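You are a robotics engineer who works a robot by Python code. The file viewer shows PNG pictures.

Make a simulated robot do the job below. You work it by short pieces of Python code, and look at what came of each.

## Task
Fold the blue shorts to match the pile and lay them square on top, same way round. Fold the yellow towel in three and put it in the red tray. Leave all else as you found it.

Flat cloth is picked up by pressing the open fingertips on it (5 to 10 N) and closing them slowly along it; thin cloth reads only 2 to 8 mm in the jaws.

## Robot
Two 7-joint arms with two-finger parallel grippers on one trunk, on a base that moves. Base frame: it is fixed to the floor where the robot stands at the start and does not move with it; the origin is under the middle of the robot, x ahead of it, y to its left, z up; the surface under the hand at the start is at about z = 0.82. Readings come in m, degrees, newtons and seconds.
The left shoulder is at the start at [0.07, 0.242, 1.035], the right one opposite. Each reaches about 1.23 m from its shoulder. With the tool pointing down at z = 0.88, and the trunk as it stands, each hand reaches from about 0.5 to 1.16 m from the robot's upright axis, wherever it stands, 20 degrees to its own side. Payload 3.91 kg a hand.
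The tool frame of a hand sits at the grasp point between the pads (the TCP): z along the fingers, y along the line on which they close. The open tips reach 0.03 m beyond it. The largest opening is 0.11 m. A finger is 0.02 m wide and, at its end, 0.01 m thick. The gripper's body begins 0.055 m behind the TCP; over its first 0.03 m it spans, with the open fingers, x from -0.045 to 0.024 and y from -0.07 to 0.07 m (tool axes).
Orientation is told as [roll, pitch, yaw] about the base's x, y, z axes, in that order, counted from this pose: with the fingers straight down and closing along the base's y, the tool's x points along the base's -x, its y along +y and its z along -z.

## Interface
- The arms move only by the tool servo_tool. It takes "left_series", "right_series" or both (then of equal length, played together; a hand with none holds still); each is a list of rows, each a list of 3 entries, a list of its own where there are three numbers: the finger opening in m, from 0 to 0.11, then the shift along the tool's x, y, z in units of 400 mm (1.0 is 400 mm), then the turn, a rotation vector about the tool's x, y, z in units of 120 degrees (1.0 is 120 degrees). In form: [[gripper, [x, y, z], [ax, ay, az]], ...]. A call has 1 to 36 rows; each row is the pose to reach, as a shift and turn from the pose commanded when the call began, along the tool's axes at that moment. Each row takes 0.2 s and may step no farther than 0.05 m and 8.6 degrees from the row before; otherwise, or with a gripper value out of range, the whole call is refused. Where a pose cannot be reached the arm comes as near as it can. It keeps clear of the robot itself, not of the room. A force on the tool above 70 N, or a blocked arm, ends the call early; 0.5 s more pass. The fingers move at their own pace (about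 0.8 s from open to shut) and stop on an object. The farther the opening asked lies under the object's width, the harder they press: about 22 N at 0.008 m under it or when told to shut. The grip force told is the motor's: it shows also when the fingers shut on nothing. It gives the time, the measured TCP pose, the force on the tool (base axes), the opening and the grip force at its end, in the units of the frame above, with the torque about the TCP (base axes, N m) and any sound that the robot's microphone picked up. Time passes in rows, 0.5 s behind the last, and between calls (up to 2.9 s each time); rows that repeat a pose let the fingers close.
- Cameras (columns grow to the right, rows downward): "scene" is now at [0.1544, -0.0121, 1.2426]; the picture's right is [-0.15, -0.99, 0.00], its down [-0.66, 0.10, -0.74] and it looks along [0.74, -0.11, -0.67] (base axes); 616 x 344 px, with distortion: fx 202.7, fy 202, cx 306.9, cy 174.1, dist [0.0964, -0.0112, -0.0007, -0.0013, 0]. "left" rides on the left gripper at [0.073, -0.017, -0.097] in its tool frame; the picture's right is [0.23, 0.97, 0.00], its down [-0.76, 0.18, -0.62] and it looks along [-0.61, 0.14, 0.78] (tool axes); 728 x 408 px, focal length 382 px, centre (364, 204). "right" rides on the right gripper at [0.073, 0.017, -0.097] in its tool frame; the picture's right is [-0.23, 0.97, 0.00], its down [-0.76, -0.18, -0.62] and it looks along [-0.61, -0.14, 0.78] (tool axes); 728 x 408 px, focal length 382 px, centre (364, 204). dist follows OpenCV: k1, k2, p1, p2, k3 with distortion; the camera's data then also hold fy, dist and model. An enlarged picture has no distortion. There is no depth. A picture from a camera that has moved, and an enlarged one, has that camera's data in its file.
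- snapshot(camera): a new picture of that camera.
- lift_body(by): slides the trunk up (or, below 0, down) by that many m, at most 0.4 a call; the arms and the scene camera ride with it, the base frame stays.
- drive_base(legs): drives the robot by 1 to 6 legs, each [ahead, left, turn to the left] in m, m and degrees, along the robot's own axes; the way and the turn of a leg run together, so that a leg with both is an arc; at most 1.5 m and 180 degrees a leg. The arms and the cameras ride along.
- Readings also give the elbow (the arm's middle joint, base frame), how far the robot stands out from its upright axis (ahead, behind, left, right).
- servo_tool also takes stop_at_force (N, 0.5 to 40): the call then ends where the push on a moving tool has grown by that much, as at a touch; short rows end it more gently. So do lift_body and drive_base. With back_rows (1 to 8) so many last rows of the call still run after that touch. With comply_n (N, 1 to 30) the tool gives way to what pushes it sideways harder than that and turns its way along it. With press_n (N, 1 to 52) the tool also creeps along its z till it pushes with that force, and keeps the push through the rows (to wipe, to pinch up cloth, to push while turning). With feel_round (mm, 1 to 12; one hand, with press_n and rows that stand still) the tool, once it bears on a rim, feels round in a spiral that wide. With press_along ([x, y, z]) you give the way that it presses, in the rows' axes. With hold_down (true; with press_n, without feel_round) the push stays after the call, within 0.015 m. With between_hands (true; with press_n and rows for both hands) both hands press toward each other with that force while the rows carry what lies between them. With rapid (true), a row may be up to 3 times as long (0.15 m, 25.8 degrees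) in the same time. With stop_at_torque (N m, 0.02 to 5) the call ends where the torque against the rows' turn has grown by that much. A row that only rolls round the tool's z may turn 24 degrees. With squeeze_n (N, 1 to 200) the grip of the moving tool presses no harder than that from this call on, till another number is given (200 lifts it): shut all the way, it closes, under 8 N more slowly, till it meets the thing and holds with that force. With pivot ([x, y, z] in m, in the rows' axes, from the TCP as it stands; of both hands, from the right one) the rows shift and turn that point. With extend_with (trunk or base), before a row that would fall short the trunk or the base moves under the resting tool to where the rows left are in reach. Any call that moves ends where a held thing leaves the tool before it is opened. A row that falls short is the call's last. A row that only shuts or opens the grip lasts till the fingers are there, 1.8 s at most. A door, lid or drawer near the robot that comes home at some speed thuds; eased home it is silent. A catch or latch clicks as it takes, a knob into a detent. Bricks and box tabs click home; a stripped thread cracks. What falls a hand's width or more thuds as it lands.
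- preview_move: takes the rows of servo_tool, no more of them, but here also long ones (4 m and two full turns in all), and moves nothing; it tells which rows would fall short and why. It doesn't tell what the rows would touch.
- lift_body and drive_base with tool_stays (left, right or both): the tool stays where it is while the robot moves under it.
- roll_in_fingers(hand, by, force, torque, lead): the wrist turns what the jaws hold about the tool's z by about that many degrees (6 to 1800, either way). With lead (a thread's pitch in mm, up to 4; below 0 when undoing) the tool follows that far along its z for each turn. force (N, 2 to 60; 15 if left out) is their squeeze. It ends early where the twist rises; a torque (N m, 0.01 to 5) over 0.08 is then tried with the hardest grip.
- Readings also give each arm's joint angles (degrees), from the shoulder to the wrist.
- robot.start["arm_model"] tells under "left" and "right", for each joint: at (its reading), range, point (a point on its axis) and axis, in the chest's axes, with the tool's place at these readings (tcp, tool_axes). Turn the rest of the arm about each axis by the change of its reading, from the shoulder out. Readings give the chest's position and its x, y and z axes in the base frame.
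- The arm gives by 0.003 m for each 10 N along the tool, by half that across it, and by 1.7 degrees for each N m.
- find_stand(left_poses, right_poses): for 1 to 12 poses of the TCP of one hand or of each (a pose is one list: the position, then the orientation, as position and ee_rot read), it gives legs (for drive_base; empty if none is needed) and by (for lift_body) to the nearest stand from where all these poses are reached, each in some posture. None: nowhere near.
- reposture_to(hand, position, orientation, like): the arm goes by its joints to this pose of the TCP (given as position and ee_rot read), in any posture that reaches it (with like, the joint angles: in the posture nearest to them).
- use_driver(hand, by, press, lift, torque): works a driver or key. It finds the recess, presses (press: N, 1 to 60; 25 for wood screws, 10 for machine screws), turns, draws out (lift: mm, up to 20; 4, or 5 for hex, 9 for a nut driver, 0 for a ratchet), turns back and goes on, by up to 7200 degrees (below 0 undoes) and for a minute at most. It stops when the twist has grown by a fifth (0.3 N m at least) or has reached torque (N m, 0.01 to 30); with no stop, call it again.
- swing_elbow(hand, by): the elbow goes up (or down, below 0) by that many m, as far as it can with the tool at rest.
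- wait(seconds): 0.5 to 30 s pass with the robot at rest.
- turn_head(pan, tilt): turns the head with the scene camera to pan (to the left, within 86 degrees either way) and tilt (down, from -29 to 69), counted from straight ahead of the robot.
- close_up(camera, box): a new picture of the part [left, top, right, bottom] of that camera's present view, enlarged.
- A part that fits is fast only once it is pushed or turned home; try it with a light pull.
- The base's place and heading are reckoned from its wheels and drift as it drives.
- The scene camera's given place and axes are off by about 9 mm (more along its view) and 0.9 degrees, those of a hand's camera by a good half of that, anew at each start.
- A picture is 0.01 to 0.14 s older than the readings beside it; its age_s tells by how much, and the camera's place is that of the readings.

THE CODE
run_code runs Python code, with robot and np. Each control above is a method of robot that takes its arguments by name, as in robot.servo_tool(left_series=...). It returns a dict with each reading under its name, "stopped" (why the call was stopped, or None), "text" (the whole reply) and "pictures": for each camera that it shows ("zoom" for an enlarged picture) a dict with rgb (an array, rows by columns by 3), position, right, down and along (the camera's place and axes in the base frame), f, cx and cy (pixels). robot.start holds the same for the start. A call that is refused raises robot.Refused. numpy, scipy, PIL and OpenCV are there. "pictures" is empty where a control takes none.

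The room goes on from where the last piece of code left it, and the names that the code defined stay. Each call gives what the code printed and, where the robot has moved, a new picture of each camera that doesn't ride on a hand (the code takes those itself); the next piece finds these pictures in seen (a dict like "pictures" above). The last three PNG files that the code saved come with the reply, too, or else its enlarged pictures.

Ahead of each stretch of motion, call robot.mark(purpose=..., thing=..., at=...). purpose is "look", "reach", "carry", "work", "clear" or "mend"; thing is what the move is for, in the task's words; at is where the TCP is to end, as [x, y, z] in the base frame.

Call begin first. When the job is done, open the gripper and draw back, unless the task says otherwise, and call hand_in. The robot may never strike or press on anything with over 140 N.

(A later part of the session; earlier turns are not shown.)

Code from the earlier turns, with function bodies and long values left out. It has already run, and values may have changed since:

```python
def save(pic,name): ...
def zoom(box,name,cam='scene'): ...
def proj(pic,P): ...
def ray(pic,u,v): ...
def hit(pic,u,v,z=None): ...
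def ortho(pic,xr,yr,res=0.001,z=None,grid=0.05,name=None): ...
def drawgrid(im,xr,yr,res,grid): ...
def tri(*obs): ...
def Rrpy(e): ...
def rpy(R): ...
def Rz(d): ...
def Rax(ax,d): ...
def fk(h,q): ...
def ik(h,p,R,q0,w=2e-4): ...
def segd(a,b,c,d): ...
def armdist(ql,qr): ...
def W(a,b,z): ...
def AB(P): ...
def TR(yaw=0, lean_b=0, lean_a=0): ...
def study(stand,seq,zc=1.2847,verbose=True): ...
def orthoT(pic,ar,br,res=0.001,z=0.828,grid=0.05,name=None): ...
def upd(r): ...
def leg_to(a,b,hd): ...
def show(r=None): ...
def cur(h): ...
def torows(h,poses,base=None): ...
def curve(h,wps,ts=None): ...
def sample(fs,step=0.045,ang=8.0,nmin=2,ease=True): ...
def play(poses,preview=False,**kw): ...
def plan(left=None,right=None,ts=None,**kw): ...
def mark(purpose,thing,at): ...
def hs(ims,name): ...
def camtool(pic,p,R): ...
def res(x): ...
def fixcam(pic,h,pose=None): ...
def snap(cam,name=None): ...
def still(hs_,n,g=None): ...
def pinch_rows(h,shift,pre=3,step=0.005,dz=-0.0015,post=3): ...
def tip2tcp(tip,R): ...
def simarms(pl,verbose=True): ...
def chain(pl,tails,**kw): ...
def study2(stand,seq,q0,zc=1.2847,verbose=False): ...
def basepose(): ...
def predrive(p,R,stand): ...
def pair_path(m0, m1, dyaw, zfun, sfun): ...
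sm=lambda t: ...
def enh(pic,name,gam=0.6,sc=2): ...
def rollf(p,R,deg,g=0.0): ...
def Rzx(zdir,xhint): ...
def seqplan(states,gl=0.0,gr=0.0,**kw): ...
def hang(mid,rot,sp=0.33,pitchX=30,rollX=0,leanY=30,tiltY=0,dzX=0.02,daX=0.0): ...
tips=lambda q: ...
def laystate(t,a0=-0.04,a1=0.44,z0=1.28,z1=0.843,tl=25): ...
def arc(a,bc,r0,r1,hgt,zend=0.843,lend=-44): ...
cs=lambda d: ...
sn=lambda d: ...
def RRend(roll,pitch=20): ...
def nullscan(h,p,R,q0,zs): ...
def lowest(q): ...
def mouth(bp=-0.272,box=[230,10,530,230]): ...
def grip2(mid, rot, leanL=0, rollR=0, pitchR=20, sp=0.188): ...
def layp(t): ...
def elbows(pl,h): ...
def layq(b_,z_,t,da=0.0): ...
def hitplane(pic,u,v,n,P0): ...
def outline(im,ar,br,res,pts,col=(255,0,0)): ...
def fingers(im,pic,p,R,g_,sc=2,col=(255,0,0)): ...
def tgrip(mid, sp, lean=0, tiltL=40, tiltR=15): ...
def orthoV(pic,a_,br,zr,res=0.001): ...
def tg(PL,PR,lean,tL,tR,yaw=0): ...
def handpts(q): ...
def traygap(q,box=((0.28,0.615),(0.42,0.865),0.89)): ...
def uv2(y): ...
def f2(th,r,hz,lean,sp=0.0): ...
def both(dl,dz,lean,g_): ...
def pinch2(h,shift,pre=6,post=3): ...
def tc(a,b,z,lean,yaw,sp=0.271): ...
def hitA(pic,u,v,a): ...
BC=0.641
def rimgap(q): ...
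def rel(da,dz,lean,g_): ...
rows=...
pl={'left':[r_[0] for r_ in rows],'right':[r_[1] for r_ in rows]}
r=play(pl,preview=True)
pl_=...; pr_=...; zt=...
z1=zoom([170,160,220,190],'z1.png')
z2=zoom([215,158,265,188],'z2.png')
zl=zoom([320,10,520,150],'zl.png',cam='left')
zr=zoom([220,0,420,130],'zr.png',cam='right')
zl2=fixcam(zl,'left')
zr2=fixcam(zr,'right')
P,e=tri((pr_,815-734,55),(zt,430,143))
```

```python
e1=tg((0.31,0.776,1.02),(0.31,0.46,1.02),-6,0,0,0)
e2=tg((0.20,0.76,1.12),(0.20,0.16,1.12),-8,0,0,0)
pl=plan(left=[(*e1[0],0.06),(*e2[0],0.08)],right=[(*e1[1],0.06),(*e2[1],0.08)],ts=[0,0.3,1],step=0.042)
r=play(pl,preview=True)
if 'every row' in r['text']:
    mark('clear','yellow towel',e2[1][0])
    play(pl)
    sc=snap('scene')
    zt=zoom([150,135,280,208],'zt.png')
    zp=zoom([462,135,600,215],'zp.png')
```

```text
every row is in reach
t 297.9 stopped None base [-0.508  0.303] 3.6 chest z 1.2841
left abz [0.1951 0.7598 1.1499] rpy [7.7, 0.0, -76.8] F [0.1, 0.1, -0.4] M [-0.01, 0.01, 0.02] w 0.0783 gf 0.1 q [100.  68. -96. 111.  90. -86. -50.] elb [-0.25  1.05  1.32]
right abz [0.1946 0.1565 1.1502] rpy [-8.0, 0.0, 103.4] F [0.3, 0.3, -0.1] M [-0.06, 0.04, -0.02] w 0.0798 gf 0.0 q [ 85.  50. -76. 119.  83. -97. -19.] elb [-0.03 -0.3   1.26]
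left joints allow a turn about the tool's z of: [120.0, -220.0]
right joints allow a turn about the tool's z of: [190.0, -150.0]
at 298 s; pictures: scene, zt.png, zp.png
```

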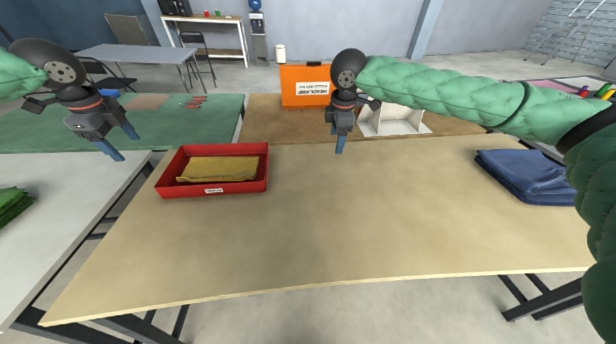

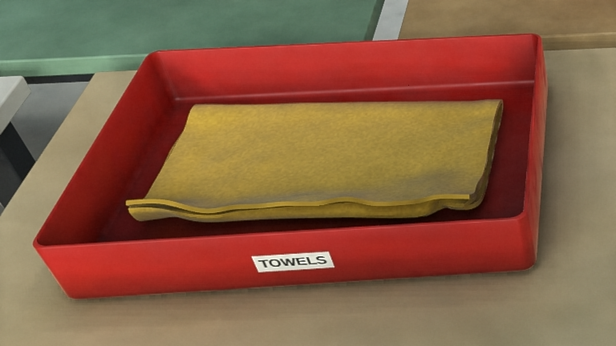

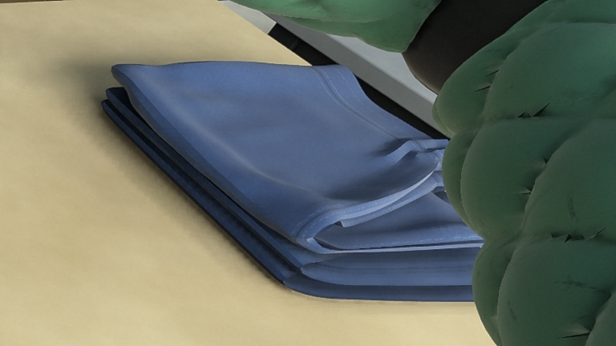

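```python
for n,(u,v) in dict(NL=(33,243),FL=(150,52),NR=(532,216),FR=(542,35)).items(): print('rim',n,AB(hit(zt,u,v,0.888)).round(3))
C={n:AB(hit(zt,u,v,0.836)) for n,(u,v) in dict(FL=(190,104),FR=(502,99),NR=(478,206),NL=(135,220)).items()}
for n in C: print('towel',n,C[n].round(3))
print('long',np.linalg.norm(C['FL']-C['FR']).round(3),'short',np.linalg.norm(C['FL']-C['NL']).round(3),np.linalg.norm(C['FR']-C['NR']).round(3))
s0=robot.start['pictures']['scene']
hs([s0['rgb'],sc['rgb']],'cmp.png')
```

```text
rim NL [0.293 0.856 0.888]
rim FL [0.591 0.86  0.888]
rim NR [0.292 0.422 0.888]
rim FR [0.591 0.43  0.888]
towel FL [0.562 0.827 0.836]
towel FR [0.543 0.479 0.836]
towel NR [0.366 0.487 0.836]
towel NL [0.373 0.819 0.836]
long 0.348 short 0.189 0.177
at 298 s; pictures: cmp.png
```

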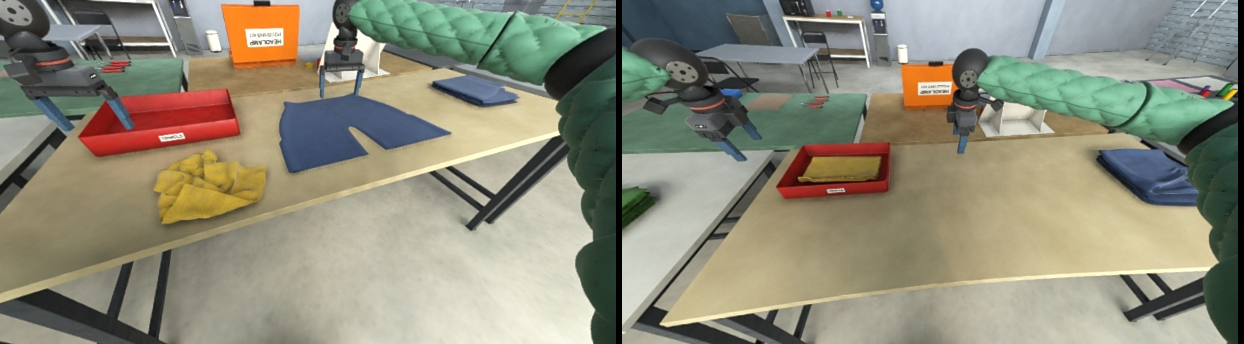

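Request:
hand_in()

```text
Handed in.
```

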